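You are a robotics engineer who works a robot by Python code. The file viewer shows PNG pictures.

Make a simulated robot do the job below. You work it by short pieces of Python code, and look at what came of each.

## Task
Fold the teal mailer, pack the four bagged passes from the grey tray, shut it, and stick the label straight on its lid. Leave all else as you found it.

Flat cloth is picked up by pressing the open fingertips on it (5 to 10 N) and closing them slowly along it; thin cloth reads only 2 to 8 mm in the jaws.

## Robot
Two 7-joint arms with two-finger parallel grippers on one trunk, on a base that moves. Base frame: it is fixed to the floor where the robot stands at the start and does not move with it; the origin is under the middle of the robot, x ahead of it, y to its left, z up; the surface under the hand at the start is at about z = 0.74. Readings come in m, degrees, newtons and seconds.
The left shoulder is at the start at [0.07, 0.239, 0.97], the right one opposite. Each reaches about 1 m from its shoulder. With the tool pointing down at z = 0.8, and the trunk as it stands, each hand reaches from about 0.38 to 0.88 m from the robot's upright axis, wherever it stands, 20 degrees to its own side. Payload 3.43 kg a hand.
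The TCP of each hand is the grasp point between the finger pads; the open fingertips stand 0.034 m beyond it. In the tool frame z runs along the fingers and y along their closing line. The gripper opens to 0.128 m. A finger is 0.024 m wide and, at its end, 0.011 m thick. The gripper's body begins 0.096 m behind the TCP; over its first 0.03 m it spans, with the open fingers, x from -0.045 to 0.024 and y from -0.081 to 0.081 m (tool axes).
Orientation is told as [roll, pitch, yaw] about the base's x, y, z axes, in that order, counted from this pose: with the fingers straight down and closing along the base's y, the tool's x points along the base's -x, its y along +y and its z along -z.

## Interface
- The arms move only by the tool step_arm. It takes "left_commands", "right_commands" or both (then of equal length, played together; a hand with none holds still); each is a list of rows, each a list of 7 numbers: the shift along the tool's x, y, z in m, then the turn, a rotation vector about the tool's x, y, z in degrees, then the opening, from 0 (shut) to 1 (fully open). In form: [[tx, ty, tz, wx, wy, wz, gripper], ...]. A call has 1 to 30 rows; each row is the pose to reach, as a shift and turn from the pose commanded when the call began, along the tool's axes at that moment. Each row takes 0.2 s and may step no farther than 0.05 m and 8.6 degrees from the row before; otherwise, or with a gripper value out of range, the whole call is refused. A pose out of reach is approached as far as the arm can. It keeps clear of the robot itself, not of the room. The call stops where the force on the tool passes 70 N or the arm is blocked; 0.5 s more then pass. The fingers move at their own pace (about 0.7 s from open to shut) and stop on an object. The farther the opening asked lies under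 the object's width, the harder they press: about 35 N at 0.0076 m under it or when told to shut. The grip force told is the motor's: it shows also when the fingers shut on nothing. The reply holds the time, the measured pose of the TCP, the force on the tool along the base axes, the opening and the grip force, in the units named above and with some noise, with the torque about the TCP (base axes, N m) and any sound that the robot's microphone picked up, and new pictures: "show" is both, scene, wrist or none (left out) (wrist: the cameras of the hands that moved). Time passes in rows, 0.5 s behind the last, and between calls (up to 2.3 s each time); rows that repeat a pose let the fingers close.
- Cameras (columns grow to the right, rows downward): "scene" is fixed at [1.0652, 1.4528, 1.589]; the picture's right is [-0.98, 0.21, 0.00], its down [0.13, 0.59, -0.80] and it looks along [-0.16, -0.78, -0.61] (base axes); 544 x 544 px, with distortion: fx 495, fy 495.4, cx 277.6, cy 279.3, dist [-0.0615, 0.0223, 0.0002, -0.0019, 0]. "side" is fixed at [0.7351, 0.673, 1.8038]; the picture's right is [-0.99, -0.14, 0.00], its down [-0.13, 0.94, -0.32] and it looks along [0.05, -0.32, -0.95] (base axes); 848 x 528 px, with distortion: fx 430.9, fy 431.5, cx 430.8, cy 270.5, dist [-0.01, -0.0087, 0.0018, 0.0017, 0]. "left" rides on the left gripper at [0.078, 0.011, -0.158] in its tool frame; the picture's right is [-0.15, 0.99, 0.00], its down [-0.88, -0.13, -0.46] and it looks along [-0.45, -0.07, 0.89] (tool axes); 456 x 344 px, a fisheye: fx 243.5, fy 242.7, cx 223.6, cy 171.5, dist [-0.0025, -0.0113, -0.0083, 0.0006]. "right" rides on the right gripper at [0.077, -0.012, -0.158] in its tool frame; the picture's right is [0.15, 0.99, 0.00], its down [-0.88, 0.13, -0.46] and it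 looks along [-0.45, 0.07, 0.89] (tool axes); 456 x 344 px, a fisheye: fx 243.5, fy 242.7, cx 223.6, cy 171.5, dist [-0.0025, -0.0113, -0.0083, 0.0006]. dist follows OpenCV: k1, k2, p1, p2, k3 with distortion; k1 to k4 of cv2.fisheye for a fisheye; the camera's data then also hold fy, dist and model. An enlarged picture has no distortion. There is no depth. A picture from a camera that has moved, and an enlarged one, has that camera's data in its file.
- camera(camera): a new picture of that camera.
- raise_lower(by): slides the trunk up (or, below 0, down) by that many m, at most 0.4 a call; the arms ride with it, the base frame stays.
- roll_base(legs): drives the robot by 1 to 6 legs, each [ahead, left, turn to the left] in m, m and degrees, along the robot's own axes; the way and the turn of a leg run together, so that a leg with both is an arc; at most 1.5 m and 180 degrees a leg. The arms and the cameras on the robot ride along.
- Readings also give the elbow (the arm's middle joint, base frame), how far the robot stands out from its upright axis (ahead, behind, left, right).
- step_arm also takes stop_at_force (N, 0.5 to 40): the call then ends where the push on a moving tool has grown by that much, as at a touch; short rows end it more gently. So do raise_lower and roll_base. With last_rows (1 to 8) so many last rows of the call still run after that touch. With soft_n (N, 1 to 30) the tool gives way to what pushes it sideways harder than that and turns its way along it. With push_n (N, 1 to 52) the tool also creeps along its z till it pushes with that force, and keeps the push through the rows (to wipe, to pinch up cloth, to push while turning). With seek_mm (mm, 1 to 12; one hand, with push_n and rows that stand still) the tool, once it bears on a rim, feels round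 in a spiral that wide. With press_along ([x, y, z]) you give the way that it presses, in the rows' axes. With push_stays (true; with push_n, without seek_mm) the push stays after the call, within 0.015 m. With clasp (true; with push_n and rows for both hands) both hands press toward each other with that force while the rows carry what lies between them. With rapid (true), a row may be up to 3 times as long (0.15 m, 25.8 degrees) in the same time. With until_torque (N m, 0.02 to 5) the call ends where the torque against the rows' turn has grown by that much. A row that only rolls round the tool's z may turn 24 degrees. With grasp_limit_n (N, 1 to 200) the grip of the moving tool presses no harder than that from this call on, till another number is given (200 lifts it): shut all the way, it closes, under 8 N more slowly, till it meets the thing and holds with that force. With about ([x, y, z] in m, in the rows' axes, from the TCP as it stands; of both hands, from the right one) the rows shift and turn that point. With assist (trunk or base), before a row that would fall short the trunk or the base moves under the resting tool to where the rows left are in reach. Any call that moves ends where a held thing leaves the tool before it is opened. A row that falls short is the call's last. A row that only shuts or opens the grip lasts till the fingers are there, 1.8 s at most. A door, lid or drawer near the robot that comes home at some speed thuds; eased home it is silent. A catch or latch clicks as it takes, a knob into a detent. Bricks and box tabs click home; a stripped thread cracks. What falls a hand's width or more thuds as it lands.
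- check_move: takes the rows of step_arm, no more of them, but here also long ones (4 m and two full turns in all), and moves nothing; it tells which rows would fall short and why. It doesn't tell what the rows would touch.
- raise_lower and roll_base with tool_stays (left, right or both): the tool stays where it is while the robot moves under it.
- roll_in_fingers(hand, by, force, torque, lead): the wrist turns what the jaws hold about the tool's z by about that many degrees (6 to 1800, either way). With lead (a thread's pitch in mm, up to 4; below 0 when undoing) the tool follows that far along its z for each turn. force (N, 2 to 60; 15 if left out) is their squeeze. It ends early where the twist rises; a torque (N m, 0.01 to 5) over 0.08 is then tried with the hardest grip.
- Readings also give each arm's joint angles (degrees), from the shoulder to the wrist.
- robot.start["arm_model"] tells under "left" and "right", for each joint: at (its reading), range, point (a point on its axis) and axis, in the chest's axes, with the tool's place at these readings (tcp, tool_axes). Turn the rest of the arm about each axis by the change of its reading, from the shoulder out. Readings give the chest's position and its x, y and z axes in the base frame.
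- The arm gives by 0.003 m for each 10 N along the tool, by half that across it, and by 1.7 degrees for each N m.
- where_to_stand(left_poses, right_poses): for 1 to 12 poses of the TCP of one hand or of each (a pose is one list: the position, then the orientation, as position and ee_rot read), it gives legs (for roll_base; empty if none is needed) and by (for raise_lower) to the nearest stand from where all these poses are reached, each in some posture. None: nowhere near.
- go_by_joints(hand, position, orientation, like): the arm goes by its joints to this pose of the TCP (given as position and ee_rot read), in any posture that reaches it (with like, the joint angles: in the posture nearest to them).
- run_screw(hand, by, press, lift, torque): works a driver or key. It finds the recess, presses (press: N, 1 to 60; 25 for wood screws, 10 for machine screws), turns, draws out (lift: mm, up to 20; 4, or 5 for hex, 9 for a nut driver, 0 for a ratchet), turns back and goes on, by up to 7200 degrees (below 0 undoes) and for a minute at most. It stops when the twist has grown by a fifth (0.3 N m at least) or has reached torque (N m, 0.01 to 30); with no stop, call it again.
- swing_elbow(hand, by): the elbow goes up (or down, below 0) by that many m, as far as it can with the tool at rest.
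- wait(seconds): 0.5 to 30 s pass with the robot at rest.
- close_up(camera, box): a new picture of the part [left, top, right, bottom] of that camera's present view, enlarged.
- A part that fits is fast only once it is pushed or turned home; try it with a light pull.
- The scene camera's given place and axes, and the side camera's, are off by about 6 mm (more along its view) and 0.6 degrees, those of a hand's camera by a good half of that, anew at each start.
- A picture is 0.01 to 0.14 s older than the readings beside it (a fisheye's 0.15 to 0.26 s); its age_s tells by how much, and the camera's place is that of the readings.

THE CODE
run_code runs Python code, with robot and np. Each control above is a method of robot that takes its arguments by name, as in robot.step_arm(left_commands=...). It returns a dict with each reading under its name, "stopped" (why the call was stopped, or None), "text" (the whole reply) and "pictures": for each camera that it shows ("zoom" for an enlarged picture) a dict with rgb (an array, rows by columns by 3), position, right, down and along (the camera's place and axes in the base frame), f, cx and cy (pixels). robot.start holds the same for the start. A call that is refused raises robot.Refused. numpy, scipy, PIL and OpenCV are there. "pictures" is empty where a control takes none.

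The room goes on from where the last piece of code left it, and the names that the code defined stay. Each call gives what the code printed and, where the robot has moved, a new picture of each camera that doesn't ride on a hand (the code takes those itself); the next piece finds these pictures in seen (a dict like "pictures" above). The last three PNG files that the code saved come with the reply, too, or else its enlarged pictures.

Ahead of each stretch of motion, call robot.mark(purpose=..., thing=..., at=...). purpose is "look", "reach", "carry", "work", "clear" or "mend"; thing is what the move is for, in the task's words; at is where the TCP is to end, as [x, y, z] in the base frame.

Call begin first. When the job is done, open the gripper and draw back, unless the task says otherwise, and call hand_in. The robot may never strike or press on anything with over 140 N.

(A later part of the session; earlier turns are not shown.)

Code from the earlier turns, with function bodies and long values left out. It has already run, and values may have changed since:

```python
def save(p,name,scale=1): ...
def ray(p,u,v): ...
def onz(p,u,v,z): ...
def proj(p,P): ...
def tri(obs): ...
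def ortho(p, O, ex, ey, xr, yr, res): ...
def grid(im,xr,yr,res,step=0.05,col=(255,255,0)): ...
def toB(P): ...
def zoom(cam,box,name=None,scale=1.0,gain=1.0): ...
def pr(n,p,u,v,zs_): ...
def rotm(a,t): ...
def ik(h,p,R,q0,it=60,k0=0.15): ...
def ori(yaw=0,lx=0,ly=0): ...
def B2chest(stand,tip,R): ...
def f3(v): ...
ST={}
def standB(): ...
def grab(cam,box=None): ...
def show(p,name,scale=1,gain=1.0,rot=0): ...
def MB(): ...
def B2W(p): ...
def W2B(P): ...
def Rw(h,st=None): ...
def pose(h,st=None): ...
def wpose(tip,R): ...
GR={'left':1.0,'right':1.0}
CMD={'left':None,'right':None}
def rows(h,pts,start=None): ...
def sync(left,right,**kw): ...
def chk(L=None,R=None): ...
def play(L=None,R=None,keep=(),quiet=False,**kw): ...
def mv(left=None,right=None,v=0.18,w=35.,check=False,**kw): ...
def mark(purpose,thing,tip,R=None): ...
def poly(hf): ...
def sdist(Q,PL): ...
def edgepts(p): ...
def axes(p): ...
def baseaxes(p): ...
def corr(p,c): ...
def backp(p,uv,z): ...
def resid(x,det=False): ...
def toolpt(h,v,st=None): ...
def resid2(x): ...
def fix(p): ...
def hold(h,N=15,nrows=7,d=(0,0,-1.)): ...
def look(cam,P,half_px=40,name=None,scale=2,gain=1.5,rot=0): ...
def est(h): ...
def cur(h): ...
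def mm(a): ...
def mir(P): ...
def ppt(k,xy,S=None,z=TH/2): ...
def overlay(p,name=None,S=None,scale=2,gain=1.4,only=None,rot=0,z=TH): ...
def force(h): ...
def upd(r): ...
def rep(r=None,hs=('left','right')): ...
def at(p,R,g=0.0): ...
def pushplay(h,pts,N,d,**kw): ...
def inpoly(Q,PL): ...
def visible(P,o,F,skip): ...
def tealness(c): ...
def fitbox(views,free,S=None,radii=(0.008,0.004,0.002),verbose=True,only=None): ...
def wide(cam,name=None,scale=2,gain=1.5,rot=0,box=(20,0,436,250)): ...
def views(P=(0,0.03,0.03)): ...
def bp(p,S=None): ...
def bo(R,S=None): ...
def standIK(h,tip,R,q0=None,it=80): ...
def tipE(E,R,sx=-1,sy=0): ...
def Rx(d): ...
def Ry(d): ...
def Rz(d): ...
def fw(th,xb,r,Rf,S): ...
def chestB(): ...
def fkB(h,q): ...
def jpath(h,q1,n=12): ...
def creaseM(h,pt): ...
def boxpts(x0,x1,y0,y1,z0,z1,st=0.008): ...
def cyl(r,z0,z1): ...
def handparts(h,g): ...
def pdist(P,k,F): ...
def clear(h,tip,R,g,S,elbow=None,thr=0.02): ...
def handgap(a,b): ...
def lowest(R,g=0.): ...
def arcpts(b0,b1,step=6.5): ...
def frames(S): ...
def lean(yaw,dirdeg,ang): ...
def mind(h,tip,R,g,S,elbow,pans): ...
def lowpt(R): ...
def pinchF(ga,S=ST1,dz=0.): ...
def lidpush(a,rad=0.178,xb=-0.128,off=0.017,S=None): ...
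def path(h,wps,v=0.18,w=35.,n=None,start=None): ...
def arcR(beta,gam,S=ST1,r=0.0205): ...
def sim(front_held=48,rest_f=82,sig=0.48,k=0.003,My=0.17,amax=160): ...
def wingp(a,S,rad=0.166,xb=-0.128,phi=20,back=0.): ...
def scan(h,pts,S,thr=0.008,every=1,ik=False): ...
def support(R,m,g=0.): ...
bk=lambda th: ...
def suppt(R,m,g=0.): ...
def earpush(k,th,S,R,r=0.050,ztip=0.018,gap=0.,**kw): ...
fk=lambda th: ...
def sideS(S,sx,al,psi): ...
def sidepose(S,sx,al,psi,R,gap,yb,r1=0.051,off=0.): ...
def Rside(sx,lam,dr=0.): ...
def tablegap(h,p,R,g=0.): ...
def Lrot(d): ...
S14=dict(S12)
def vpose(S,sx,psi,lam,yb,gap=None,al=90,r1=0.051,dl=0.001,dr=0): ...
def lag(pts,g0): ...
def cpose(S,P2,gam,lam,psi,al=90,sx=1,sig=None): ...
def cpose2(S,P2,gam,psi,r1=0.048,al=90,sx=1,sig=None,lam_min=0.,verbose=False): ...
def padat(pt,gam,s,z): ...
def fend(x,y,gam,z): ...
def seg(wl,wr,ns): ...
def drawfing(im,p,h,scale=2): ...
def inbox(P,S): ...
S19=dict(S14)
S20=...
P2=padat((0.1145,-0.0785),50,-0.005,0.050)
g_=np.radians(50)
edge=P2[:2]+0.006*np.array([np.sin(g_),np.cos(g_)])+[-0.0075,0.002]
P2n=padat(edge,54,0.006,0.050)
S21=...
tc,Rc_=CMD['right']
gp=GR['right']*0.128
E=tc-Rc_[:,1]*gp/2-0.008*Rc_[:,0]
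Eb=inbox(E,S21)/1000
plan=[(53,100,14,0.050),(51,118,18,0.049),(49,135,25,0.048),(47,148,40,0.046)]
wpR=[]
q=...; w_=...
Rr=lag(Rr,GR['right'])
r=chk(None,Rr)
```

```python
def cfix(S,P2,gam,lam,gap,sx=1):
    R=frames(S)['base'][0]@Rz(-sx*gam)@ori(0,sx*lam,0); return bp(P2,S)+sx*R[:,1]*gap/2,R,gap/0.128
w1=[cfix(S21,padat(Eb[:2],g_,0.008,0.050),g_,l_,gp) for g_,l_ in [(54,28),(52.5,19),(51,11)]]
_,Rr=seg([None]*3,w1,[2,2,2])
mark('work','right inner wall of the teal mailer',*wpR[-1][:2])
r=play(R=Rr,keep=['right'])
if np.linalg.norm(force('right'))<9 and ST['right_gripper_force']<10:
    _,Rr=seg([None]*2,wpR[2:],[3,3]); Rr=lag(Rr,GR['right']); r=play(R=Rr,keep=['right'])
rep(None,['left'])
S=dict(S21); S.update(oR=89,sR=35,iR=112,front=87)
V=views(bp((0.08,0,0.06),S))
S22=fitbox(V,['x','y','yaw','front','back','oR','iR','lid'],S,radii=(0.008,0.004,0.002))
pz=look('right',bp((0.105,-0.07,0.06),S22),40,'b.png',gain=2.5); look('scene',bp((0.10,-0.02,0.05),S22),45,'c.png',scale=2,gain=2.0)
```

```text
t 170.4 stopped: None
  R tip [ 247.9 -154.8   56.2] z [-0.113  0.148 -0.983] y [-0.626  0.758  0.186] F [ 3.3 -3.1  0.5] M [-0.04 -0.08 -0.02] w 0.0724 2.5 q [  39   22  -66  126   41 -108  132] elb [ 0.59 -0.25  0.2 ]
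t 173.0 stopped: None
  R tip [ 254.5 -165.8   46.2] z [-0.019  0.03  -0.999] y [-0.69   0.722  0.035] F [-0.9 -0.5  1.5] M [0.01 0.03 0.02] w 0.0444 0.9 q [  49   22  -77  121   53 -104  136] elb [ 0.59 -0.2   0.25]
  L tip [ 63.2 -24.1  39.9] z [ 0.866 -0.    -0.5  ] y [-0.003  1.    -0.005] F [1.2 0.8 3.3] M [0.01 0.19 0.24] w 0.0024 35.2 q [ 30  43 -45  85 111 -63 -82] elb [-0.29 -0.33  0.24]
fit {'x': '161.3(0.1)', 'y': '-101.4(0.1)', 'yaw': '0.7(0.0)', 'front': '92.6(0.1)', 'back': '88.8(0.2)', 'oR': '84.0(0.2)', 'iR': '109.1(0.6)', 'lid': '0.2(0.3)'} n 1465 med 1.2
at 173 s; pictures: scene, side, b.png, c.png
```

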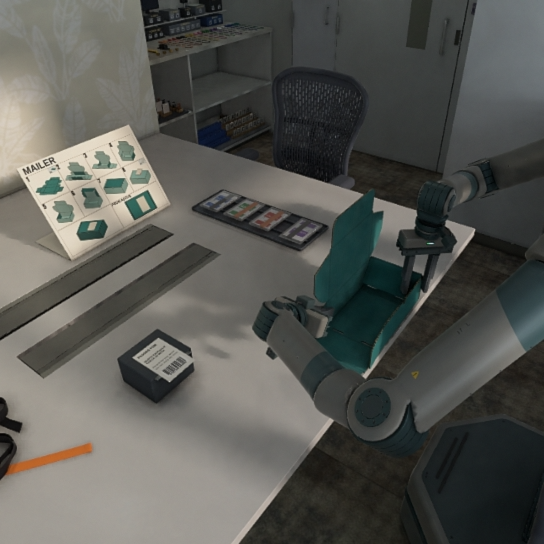

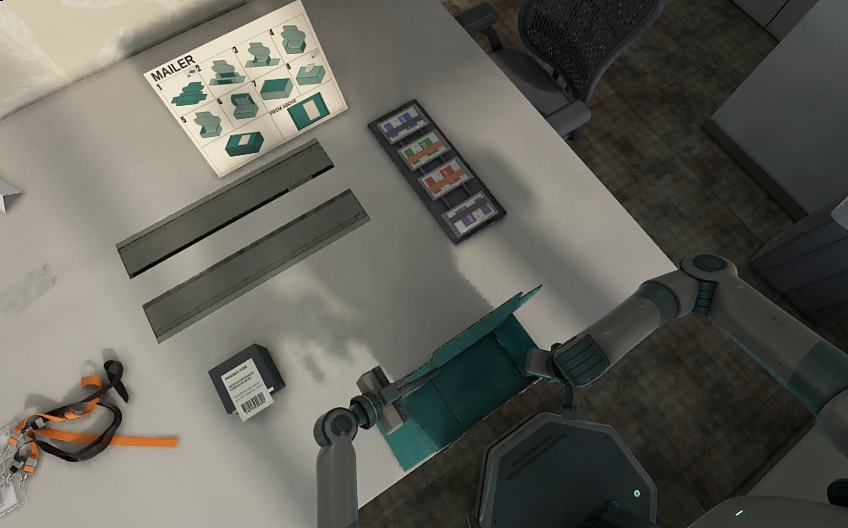

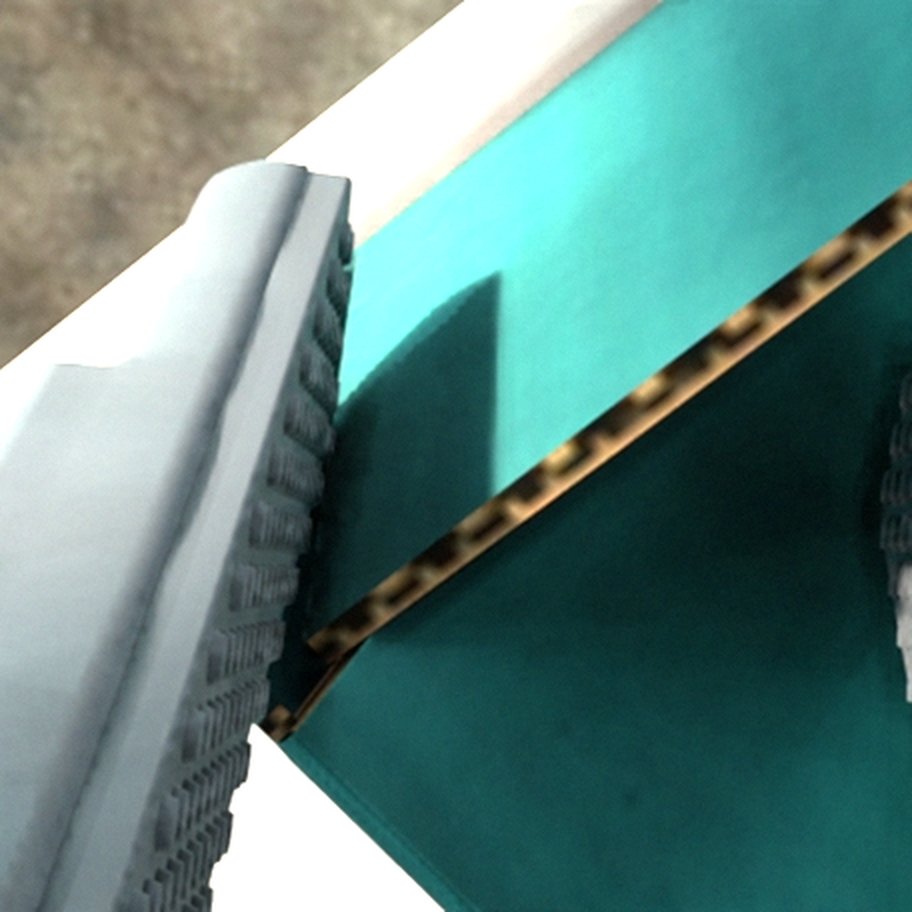

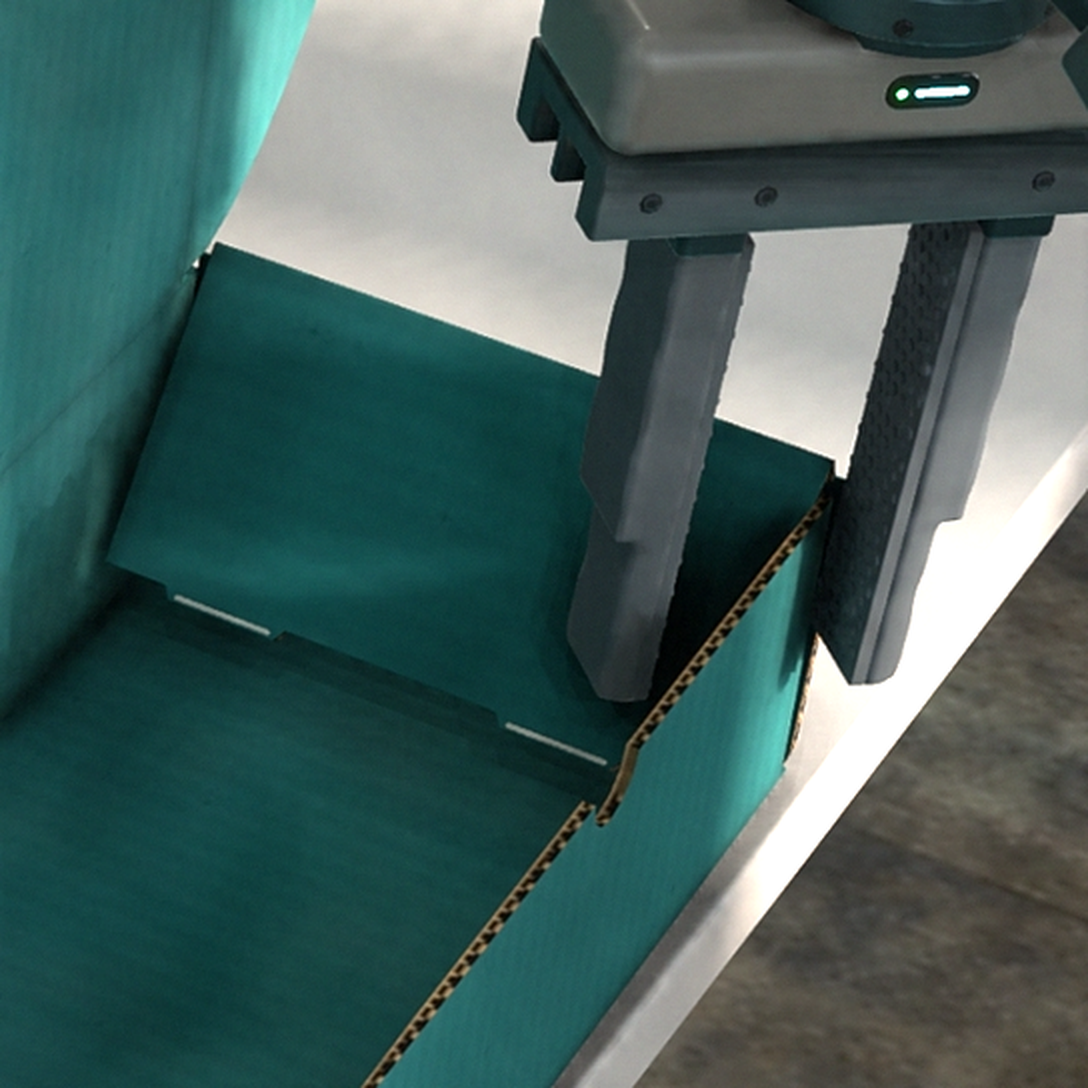

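```python
tc,Rc_=CMD['right']; g0=GR['right']*0.128; g1=0.027
t1=tc-Rc_[:,1]*((g0-g1)/2+0.001)+[0,0,-0.006]
Rr=lag(path('right',[(t1,Rc_,g1/0.128)],n=4),GR['right']); print([round(x[2]*128) for x in Rr])
r=play(R=Rr,keep=['right']); rep(None,['left'])
S=dict(S22); S.update(oR=88,sR=40,iR=122,front=90)
V=views(bp((0.08,0,0.06),S))
S23=fitbox(V,['x','y','yaw','front','back','oR','iR','lid'],S,radii=(0.008,0.004,0.002))
pz=look('right',bp((0.11,-0.07,0.07),S23),30,'b.png',gain=2.5); look('scene',bp((0.10,-0.02,0.05),S23),45,'c.png',scale=2,gain=2.0); look('left',bp((0.11,-0.02,0.04),S23),45,'a.png',gain=2.5)
```

```text
[44, 39, 35, 31, 27]
t 175.6 stopped: stopped in row 5 (right hand): the held thing left the tool; the commanded pose is now the measured one
  R tip [ 261.  -173.3   39.6] z [-0.019  0.013 -1.   ] y [-0.68   0.733  0.023] F [-1.9 -0.6  1. ] M [0.02 0.04 0.03] w 0.0274 0.2 q [  50   23  -78  122   54 -102  138] elb [ 0.6  -0.2   0.25]
  L tip [ 63.4 -25.   41. ] z [ 0.865  0.005 -0.501] y [-0.011  1.    -0.01 ] F [1.6 0.  2.5] M [-0.07  0.16  0.2 ] w 0.0024 35.2 q [ 30  44 -45  85 111 -63 -81] elb [-0.29 -0.34  0.24]
fit {'x': '162.5(0.1)', 'y': '-99.8(0.1)', 'yaw': '1.3(0.0)', 'front': '91.0(0.1)', 'back': '89.1(0.2)', 'oR': '85.5(0.2)', 'iR': '121.6(0.3)', 'lid': '-0.3(0.3)'} n 1464 med 1.08
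at 176 s; pictures: scene, side, b.png, c.png, a.png
```

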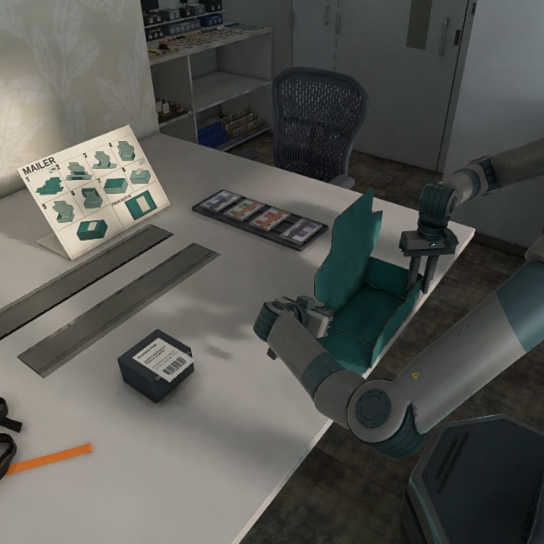

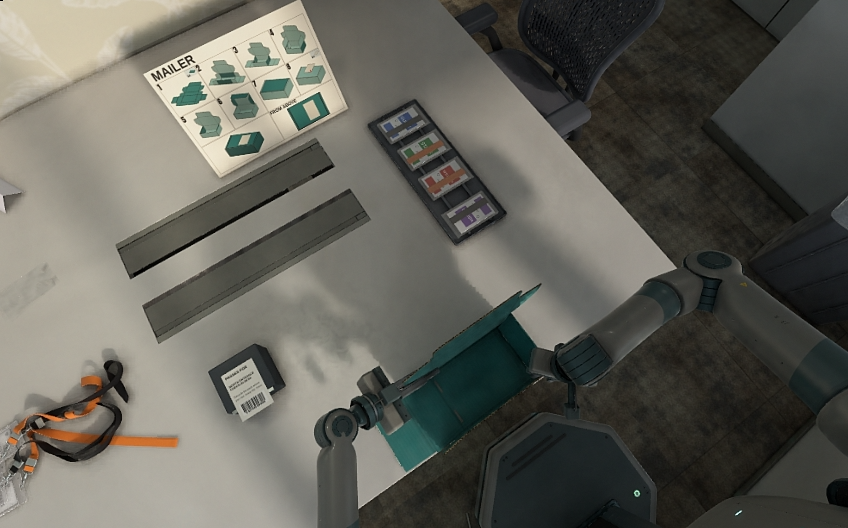

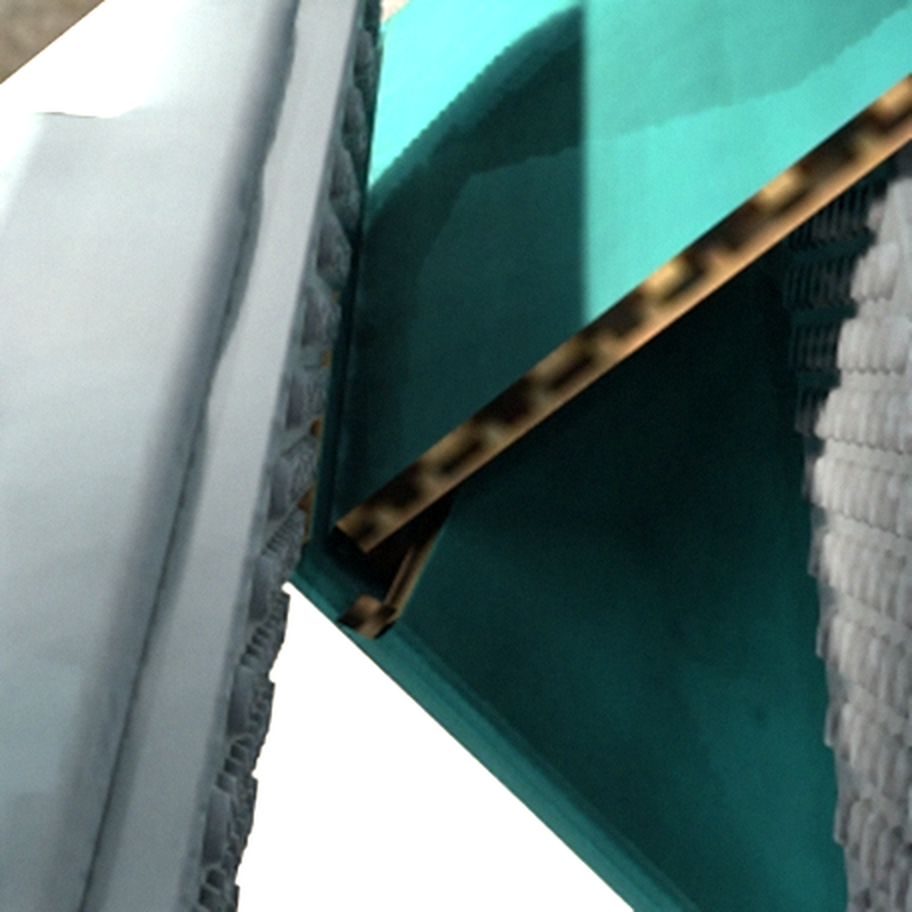

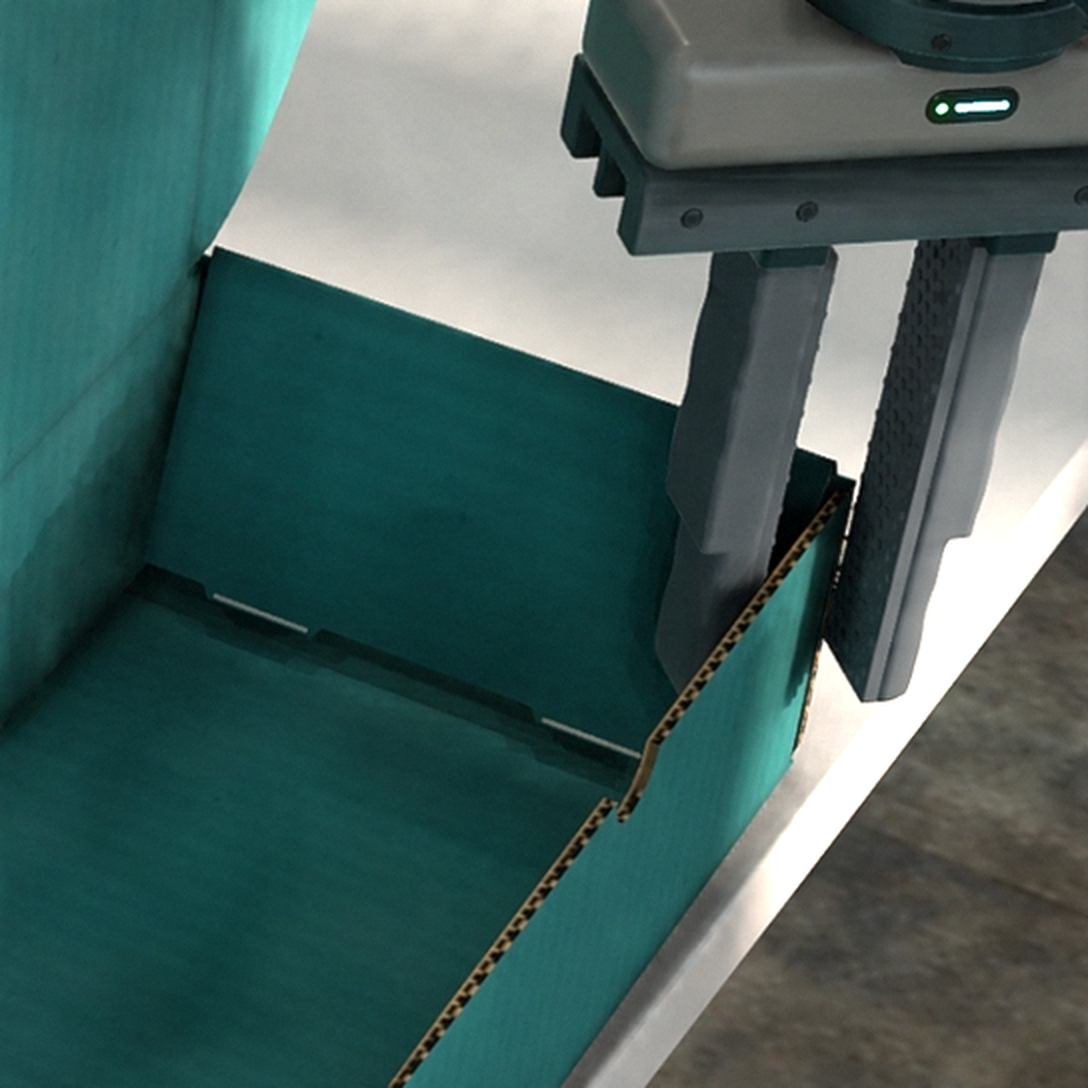

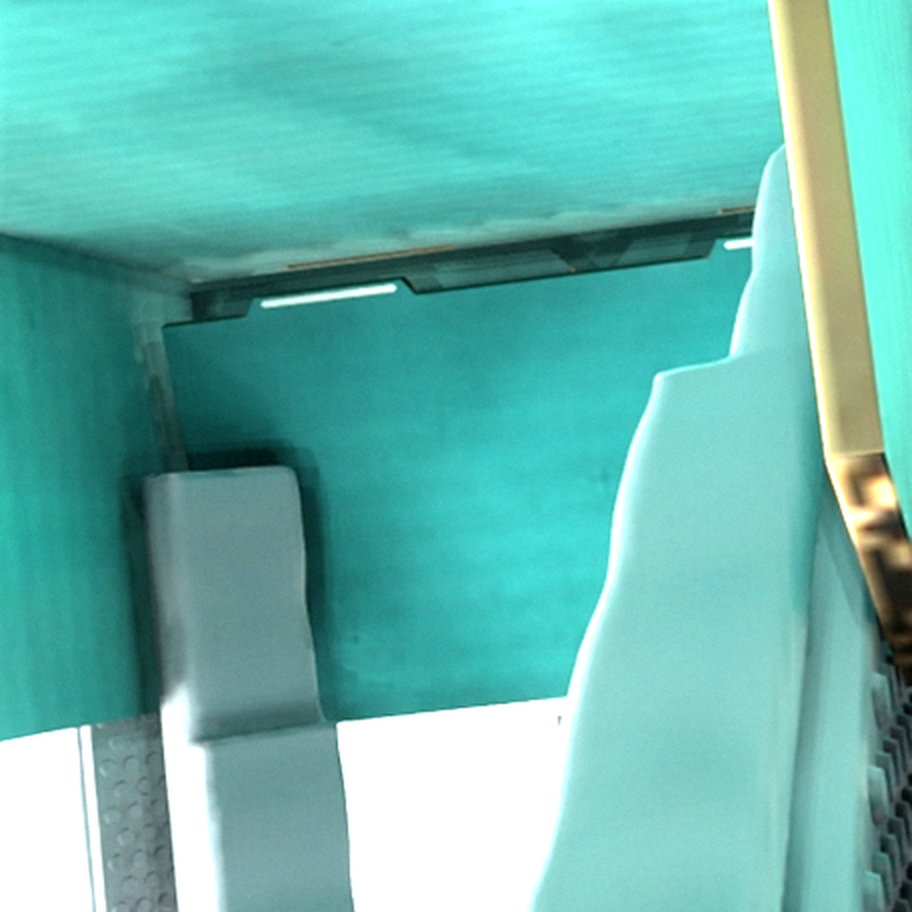

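```python
S24=dict(S23); S24.update(x=0.162,y=-0.1005,yaw=0.8,front=90,back=89,oR=87,sR=35,iR=126)
def wallpose(S,xin,yb,z,gam,th,gap,sx=1):
    "inner pad's back tip corner at (xin,yb) in box axes; hand leans toward the robot by th"
    R=frames(S)['base'][0]@Rz(-sx*gam)@ori(0,0,-th); c=sx*R[:,1]
    P=bp((sx*xin,yb,z),S); tip=P+0.012*R[:,0]-c*gap/2; tip[2]=z
    return tip,R,gap/0.128
tip,R=pose('right'); print(inbox(tip+R[:,1]*0.0137-0.012*R[:,0],S24))
wpR=[wallpose(S24,0.0985,-0.053,0.040,44,0,0.052),wallpose(S24,0.099,-0.030,0.040,22,10,0.050),wallpose(S24,0.099,0.022,0.039,0,32,0.036),wallpose(S24,0.1045,0.060,0.036,0,52,0.020)]
_,Rr=seg([None]*4,wpR,[3,4,5,4]); Rr=lag(Rr,GR['right'])
scan('right',Rr,S24,thr=0.006,ik=True); print([handgap((*pose('left'),0.02),x) for x in Rr[::3]]); r=chk(None,Rr)
t,R,g=wallpose(S24,0.110,0.063,0.020,0,52,0.009); S=dict(S24); S.update(oR=90,sR=90,iR=90); print(clear('right',t,R,g,S,None,0.02), inbox(t+R@np.array([0.024,0,-0.130]),S24))
```

```text
[ 97.7 -56.   39.9]
0 [ 265. -175.   40.] 0.21 [ 58  24 -87 121  59 -95 140] 0.0 [ 0.61 -0.18  0.29] ['finger-front -1', 'finger-efR 4', 'finger-oR -1', 'finger-sR 2', 'finger-iR -1']
1 [ 268. -177.   40.] 0.28 [ 60  24 -90 121  60 -93 140] 0.0 [ 0.61 -0.17  0.31] ['finger-front 0', 'finger-oR 6', 'finger-iR -1']
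2 [ 272. -179.   40.] 0.34 [ 61  25 -92 121  61 -92 140] 0.0 [ 0.61 -0.17  0.31] ['finger-front 0', 'finger-iR -1']
3 [ 274. -171.   40.] 0.41 [ 63  24 -94 121  59 -92 136] 0.0 [ 0.61 -0.16  0.32] ['finger-iR 1']
4 [ 276. -164.   40.] 0.41 [ 65  23 -96 122  58 -92 132] 0.0 [ 0.6  -0.16  0.33] ['finger-iR 1']
5 [ 278. -157.   40.] 0.41 [ 66  23 -98 122  56 -92 128] 0.0 [ 0.6  -0.15  0.34] ['finger-iR 1']
6 [ 280. -149.   40.] 0.41 [  67   23 -100  122   54  -92  124] 0.0 [ 0.6  -0.15  0.34] ['finger-iR 1']
7 [ 280. -137.   40.] 0.41 [  66   23 -101  123   48  -93  121] 0.0 [ 0.6  -0.15  0.34] ['finger-iR 3']
8 [ 280. -124.   40.] 0.37 [  65   23 -101  124   42  -94  117] 0.0 [ 0.6  -0.15  0.33] ['finger-iR 3']
9 [ 279. -112.   39.] 0.37 [  63   23 -101  124   36  -95  112] 0.0 [ 0.6  -0.16  0.32] ['finger-iR 4']
10 [279. -99.  39.] 0.32 [  61   24 -100  125   29  -96  106] 0.0 [ 0.61 -0.17  0.31] ['finger-iR 1']
11 [279. -87.  39.] 0.32 [ 57  25 -98 125  22 -96  99] 0.0 [ 0.62 -0.19  0.29] ['finger-iR 0']
12 [278. -77.  38.] 0.28 [ 51  26 -94 125  13 -98  95] 0.0 [ 0.62 -0.21  0.26] ['finger-iR -1']
13 [277. -67.  38.] 0.25 [ 44  26 -88 124   3 -98  88] 0.0 [ 0.62 -0.24  0.22] ['finger-iR -1']
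14 [277. -56.  37.] 0.22 [ 35  25 -81 122  -8 -95  80] 0.0 [ 0.61 -0.29  0.18] ['finger-iR -1']
15 [276. -46.  36.] 0.19 [ 26  24 -72 121 -18 -90  72] 0.0 [ 0.6  -0.34  0.15] ['finger-oR 3', 'finger-sR 4', 'finger-iR -1']
16 [276. -46.  36.] 0.16 [ 19  21 -64 121 -21 -87  64] 0.0 [ 0.59 -0.37  0.12] ['finger-oR 1', 'finger-sR 2', 'finger-iR -1']
[203, 202, 197, 186, 182, 181]
check: every row is in reach
['finger-base 8', 'finger-back 12', 'finger-efR 2', 'finger-ebR 2', 'finger-oR 0', 'finger-sR 0', 'finger-iR 0', 'body-front 9', 'body-efR 2', 'body-oR 2', 'body-sR -1', 'body-iR 2'] [114.5 -61.6  81.1]
at 176 s; pictures: scene, side
```

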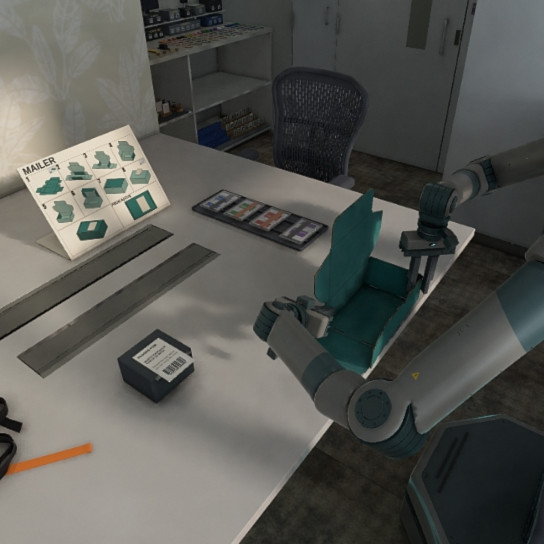

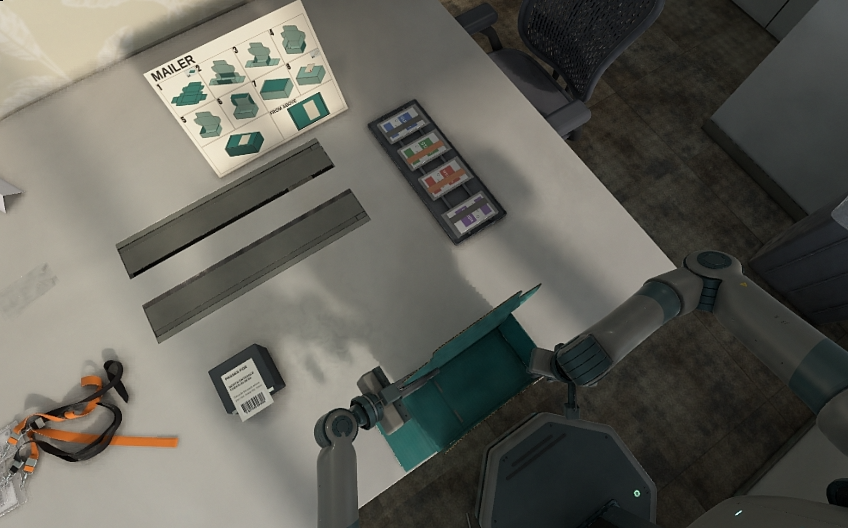

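```python
wpR=[wallpose(S24,0.0992,-0.0525,0.040,44,0,0.052),wallpose(S24,0.101,-0.030,0.040,22,10,0.048),wallpose(S24,0.101,0.022,0.039,0,32,0.033),wallpose(S24,0.105,0.062,0.037,0,52,0.020)]
_,Rr=seg([None]*4,wpR,[2,4,5,4]); Rr=lag(Rr,GR['right'])
mark('work','right inner wall of the teal mailer',*wpR[-1][:2])
r=play(R=Rr,keep=['right'])
if not r['stopped'] and np.linalg.norm(force('right'))<9:
    t,R,g=wallpose(S24,0.1098,0.063,0.036,0,52,0.009)
    r=play(R=[(t,R,0.020/0.128),(t,R,0.)],keep=['right'],grasp_limit_n=7)
rep(None,['left'])
S=dict(S24); S.update(oR=90,sR=50,iR=128)
V=views(bp((0.08,0,0.06),S))
S25=fitbox(V,['x','y','yaw','front','back','oR','lid'],S,radii=(0.006,0.004,0.002))
pz=look('right',bp((0.11,-0.07,0.07),S25),50,'b.png',gain=2.5); look('scene',bp((0.10,-0.02,0.05),S25),45,'c.png',scale=2,gain=2.0); look('left',bp((0.11,-0.02,0.04),S25),45,'a.png',gain=2.5)
```

```text
t 179.5 stopped: None
  R tip [274.2 -45.9  38.9] z [-0.036  0.785 -0.618] y [-0.999 -0.038  0.01 ] F [ 0.7 -5.2  0.6] M [-0.2   0.31  0.45] w 0.0207 7.7 q [  58   24 -110  122   -3  -96  107] elb [ 0.61 -0.18  0.28]
t 180.2 stopped: None
  R tip [275.2 -44.8  38.3] z [-0.031  0.785 -0.618] y [-0.999 -0.031  0.011] F [ 1.  -5.5  2.4] M [-0.23  0.28  0.49] w 0.02 7.5 q [  57   24 -110  122   -3  -96  107] elb [ 0.6  -0.18  0.28]
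  L tip [ 61.6 -20.7  39.8] z [ 0.866  0.028 -0.5  ] y [-0.034  0.999 -0.003] F [-0.2  6.2 -0.2] M [0.04 0.34 0.89] w 0.0027 35.2 q [ 30  44 -44  86 111 -62 -81] elb [-0.3  -0.34  0.24]
fit {'x': '163.7(0.2)', 'y': '-93.7(0.2)', 'yaw': '3.4(0.1)', 'front': '88.3(0.3)', 'back': '91.5(0.2)', 'oR': '87.7(0.3)', 'lid': '-3.8(0.3)'} n 1037 med 1.54
at 180 s; pictures: scene, side, b.png, c.png, a.png
```

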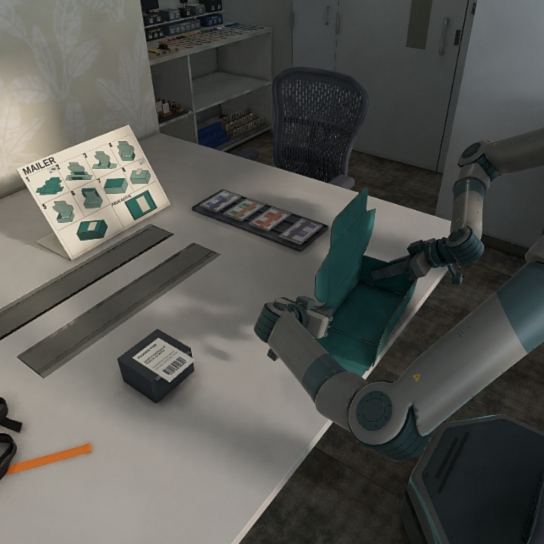

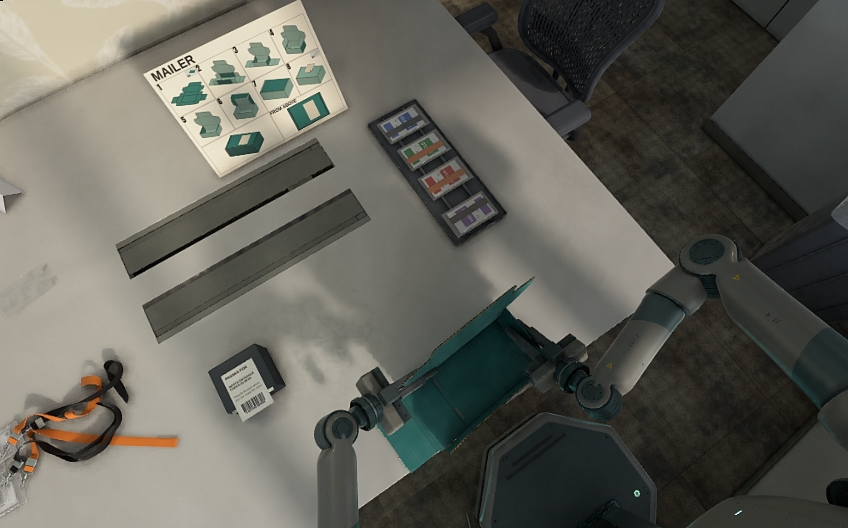

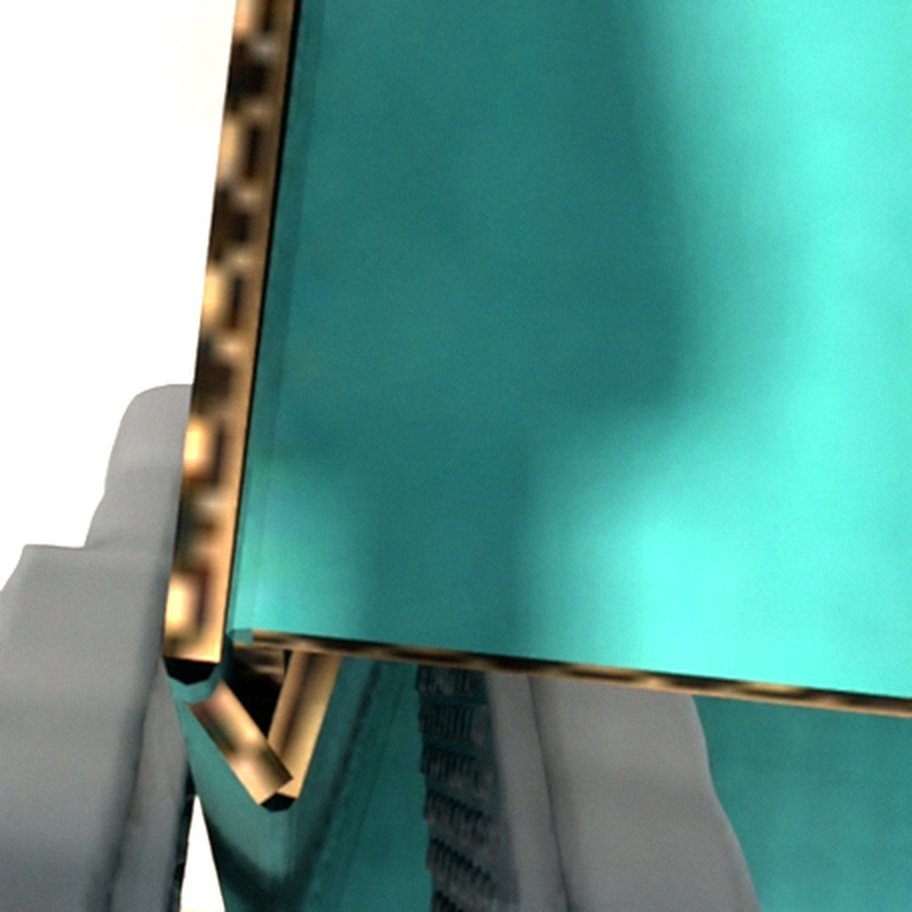

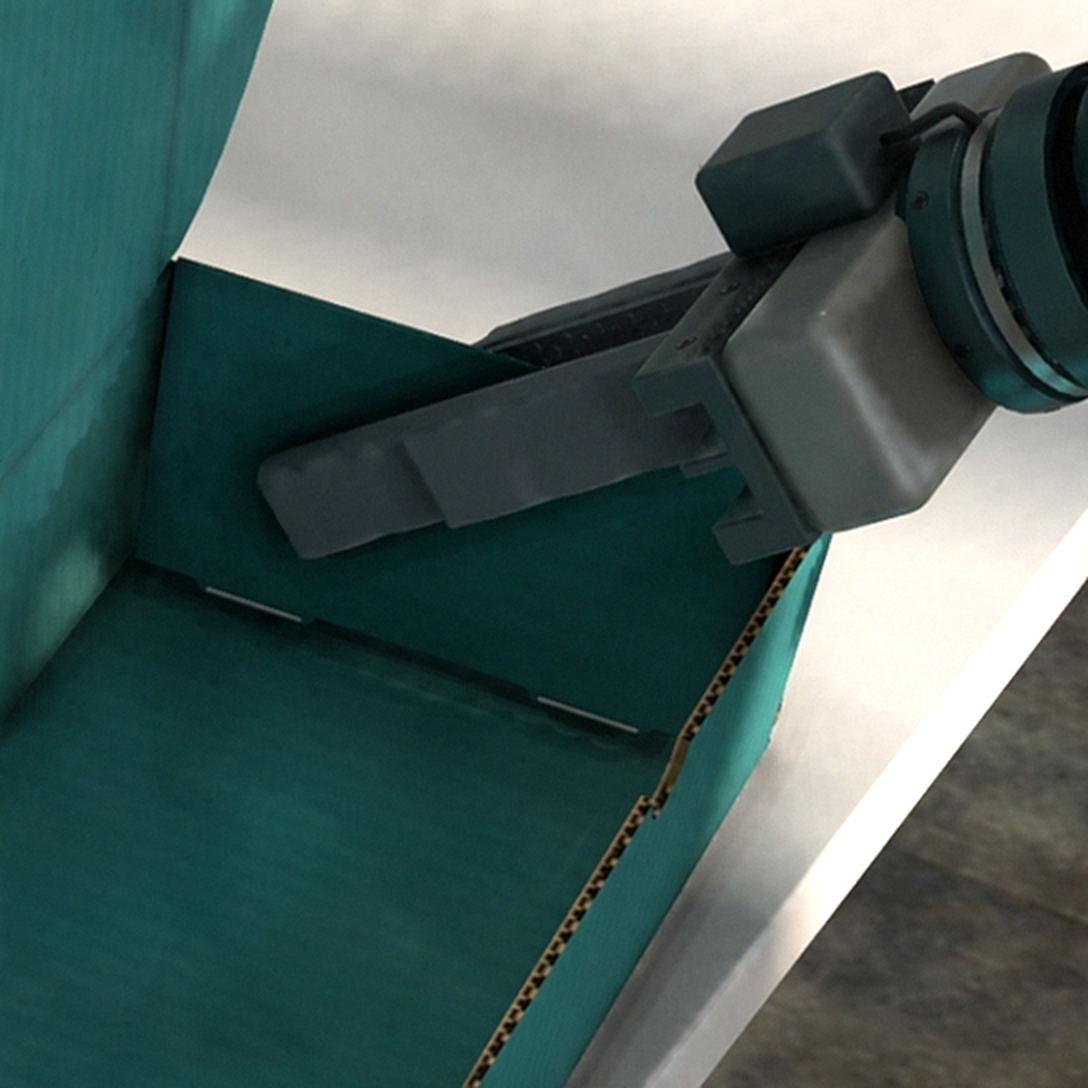

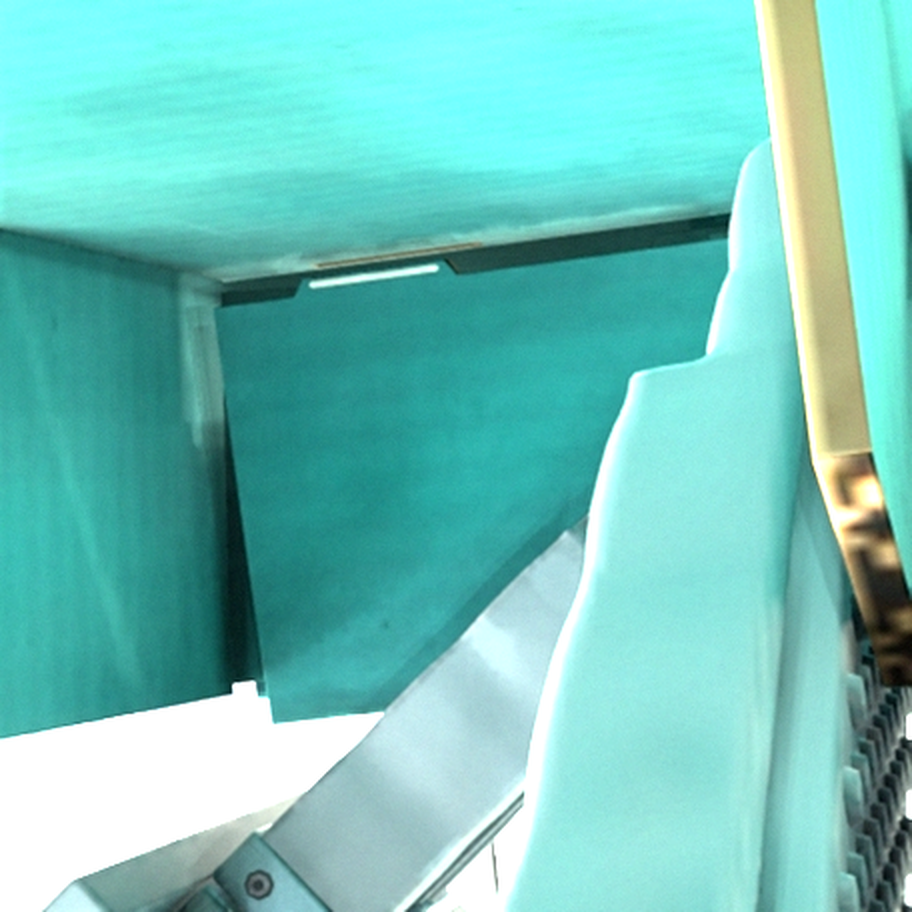

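```python
t0_,R0_=CMD['right']
t1=t0_+[0.0005,0.006,0.0]
r=play(R=[(t0_,R0_,0.027/0.128),(t0_+[0,0.003,0],R0_,0.027/0.128),(t1,R0_,0.027/0.128),(t1,R0_,0.027/0.128),(t1,R0_,0.)],keep=['right'],grasp_limit_n=18); rep(None,['left'])
V=views(bp((0.08,0,0.06),S25))
S=dict(S25); S.update(y=-0.098,yaw=1.5,lid=-1,back=90,sR=45,iR=133,oR=90)
S26=fitbox(V,['x','y','yaw','front','back','oR','lid'],S,radii=(0.006,0.004,0.002)); print(inbox(pose('right')[0],S26))
pz=look('right',bp((0.11,-0.07,0.07),S26),50,'b.png',gain=2.5); look('scene',bp((0.10,-0.02,0.05),S26),45,'c.png',scale=2,gain=2.0); look('left',bp((0.11,-0.02,0.04),S26),45,'a.png',gain=2.5)
```

```text
t 182.9 stopped: None
  R tip [275.3 -37.2  35.4] z [-0.031  0.789 -0.614] y [-0.999 -0.031  0.01 ] F [-3.9 -2.6  0.2] M [-0.17  0.2   0.26] w 0.0132 12.7 q [  57   24 -110  121   -4  -95  107] elb [ 0.61 -0.18  0.28]
  L tip [ 64.8 -22.7  39.5] z [ 0.869  0.013 -0.495] y [-0.019  1.    -0.006] F [3.7 2.4 0.6] M [ 0.04 -0.2   0.53] w 0.0025 35.1 q [ 30  44 -45  86 111 -62 -81] elb [-0.3  -0.34  0.23]
fit {'x': '164.1(0.1)', 'y': '-96.0(0.1)', 'yaw': '2.6(0.0)', 'front': '85.8(0.1)', 'back': '89.2(0.2)', 'oR': '85.7(0.3)', 'lid': '-0.2(0.3)'} n 1281 med 0.99
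[113.8  53.6  35.4]
at 184 s; pictures: scene, side, b.png, c.png, a.png
```

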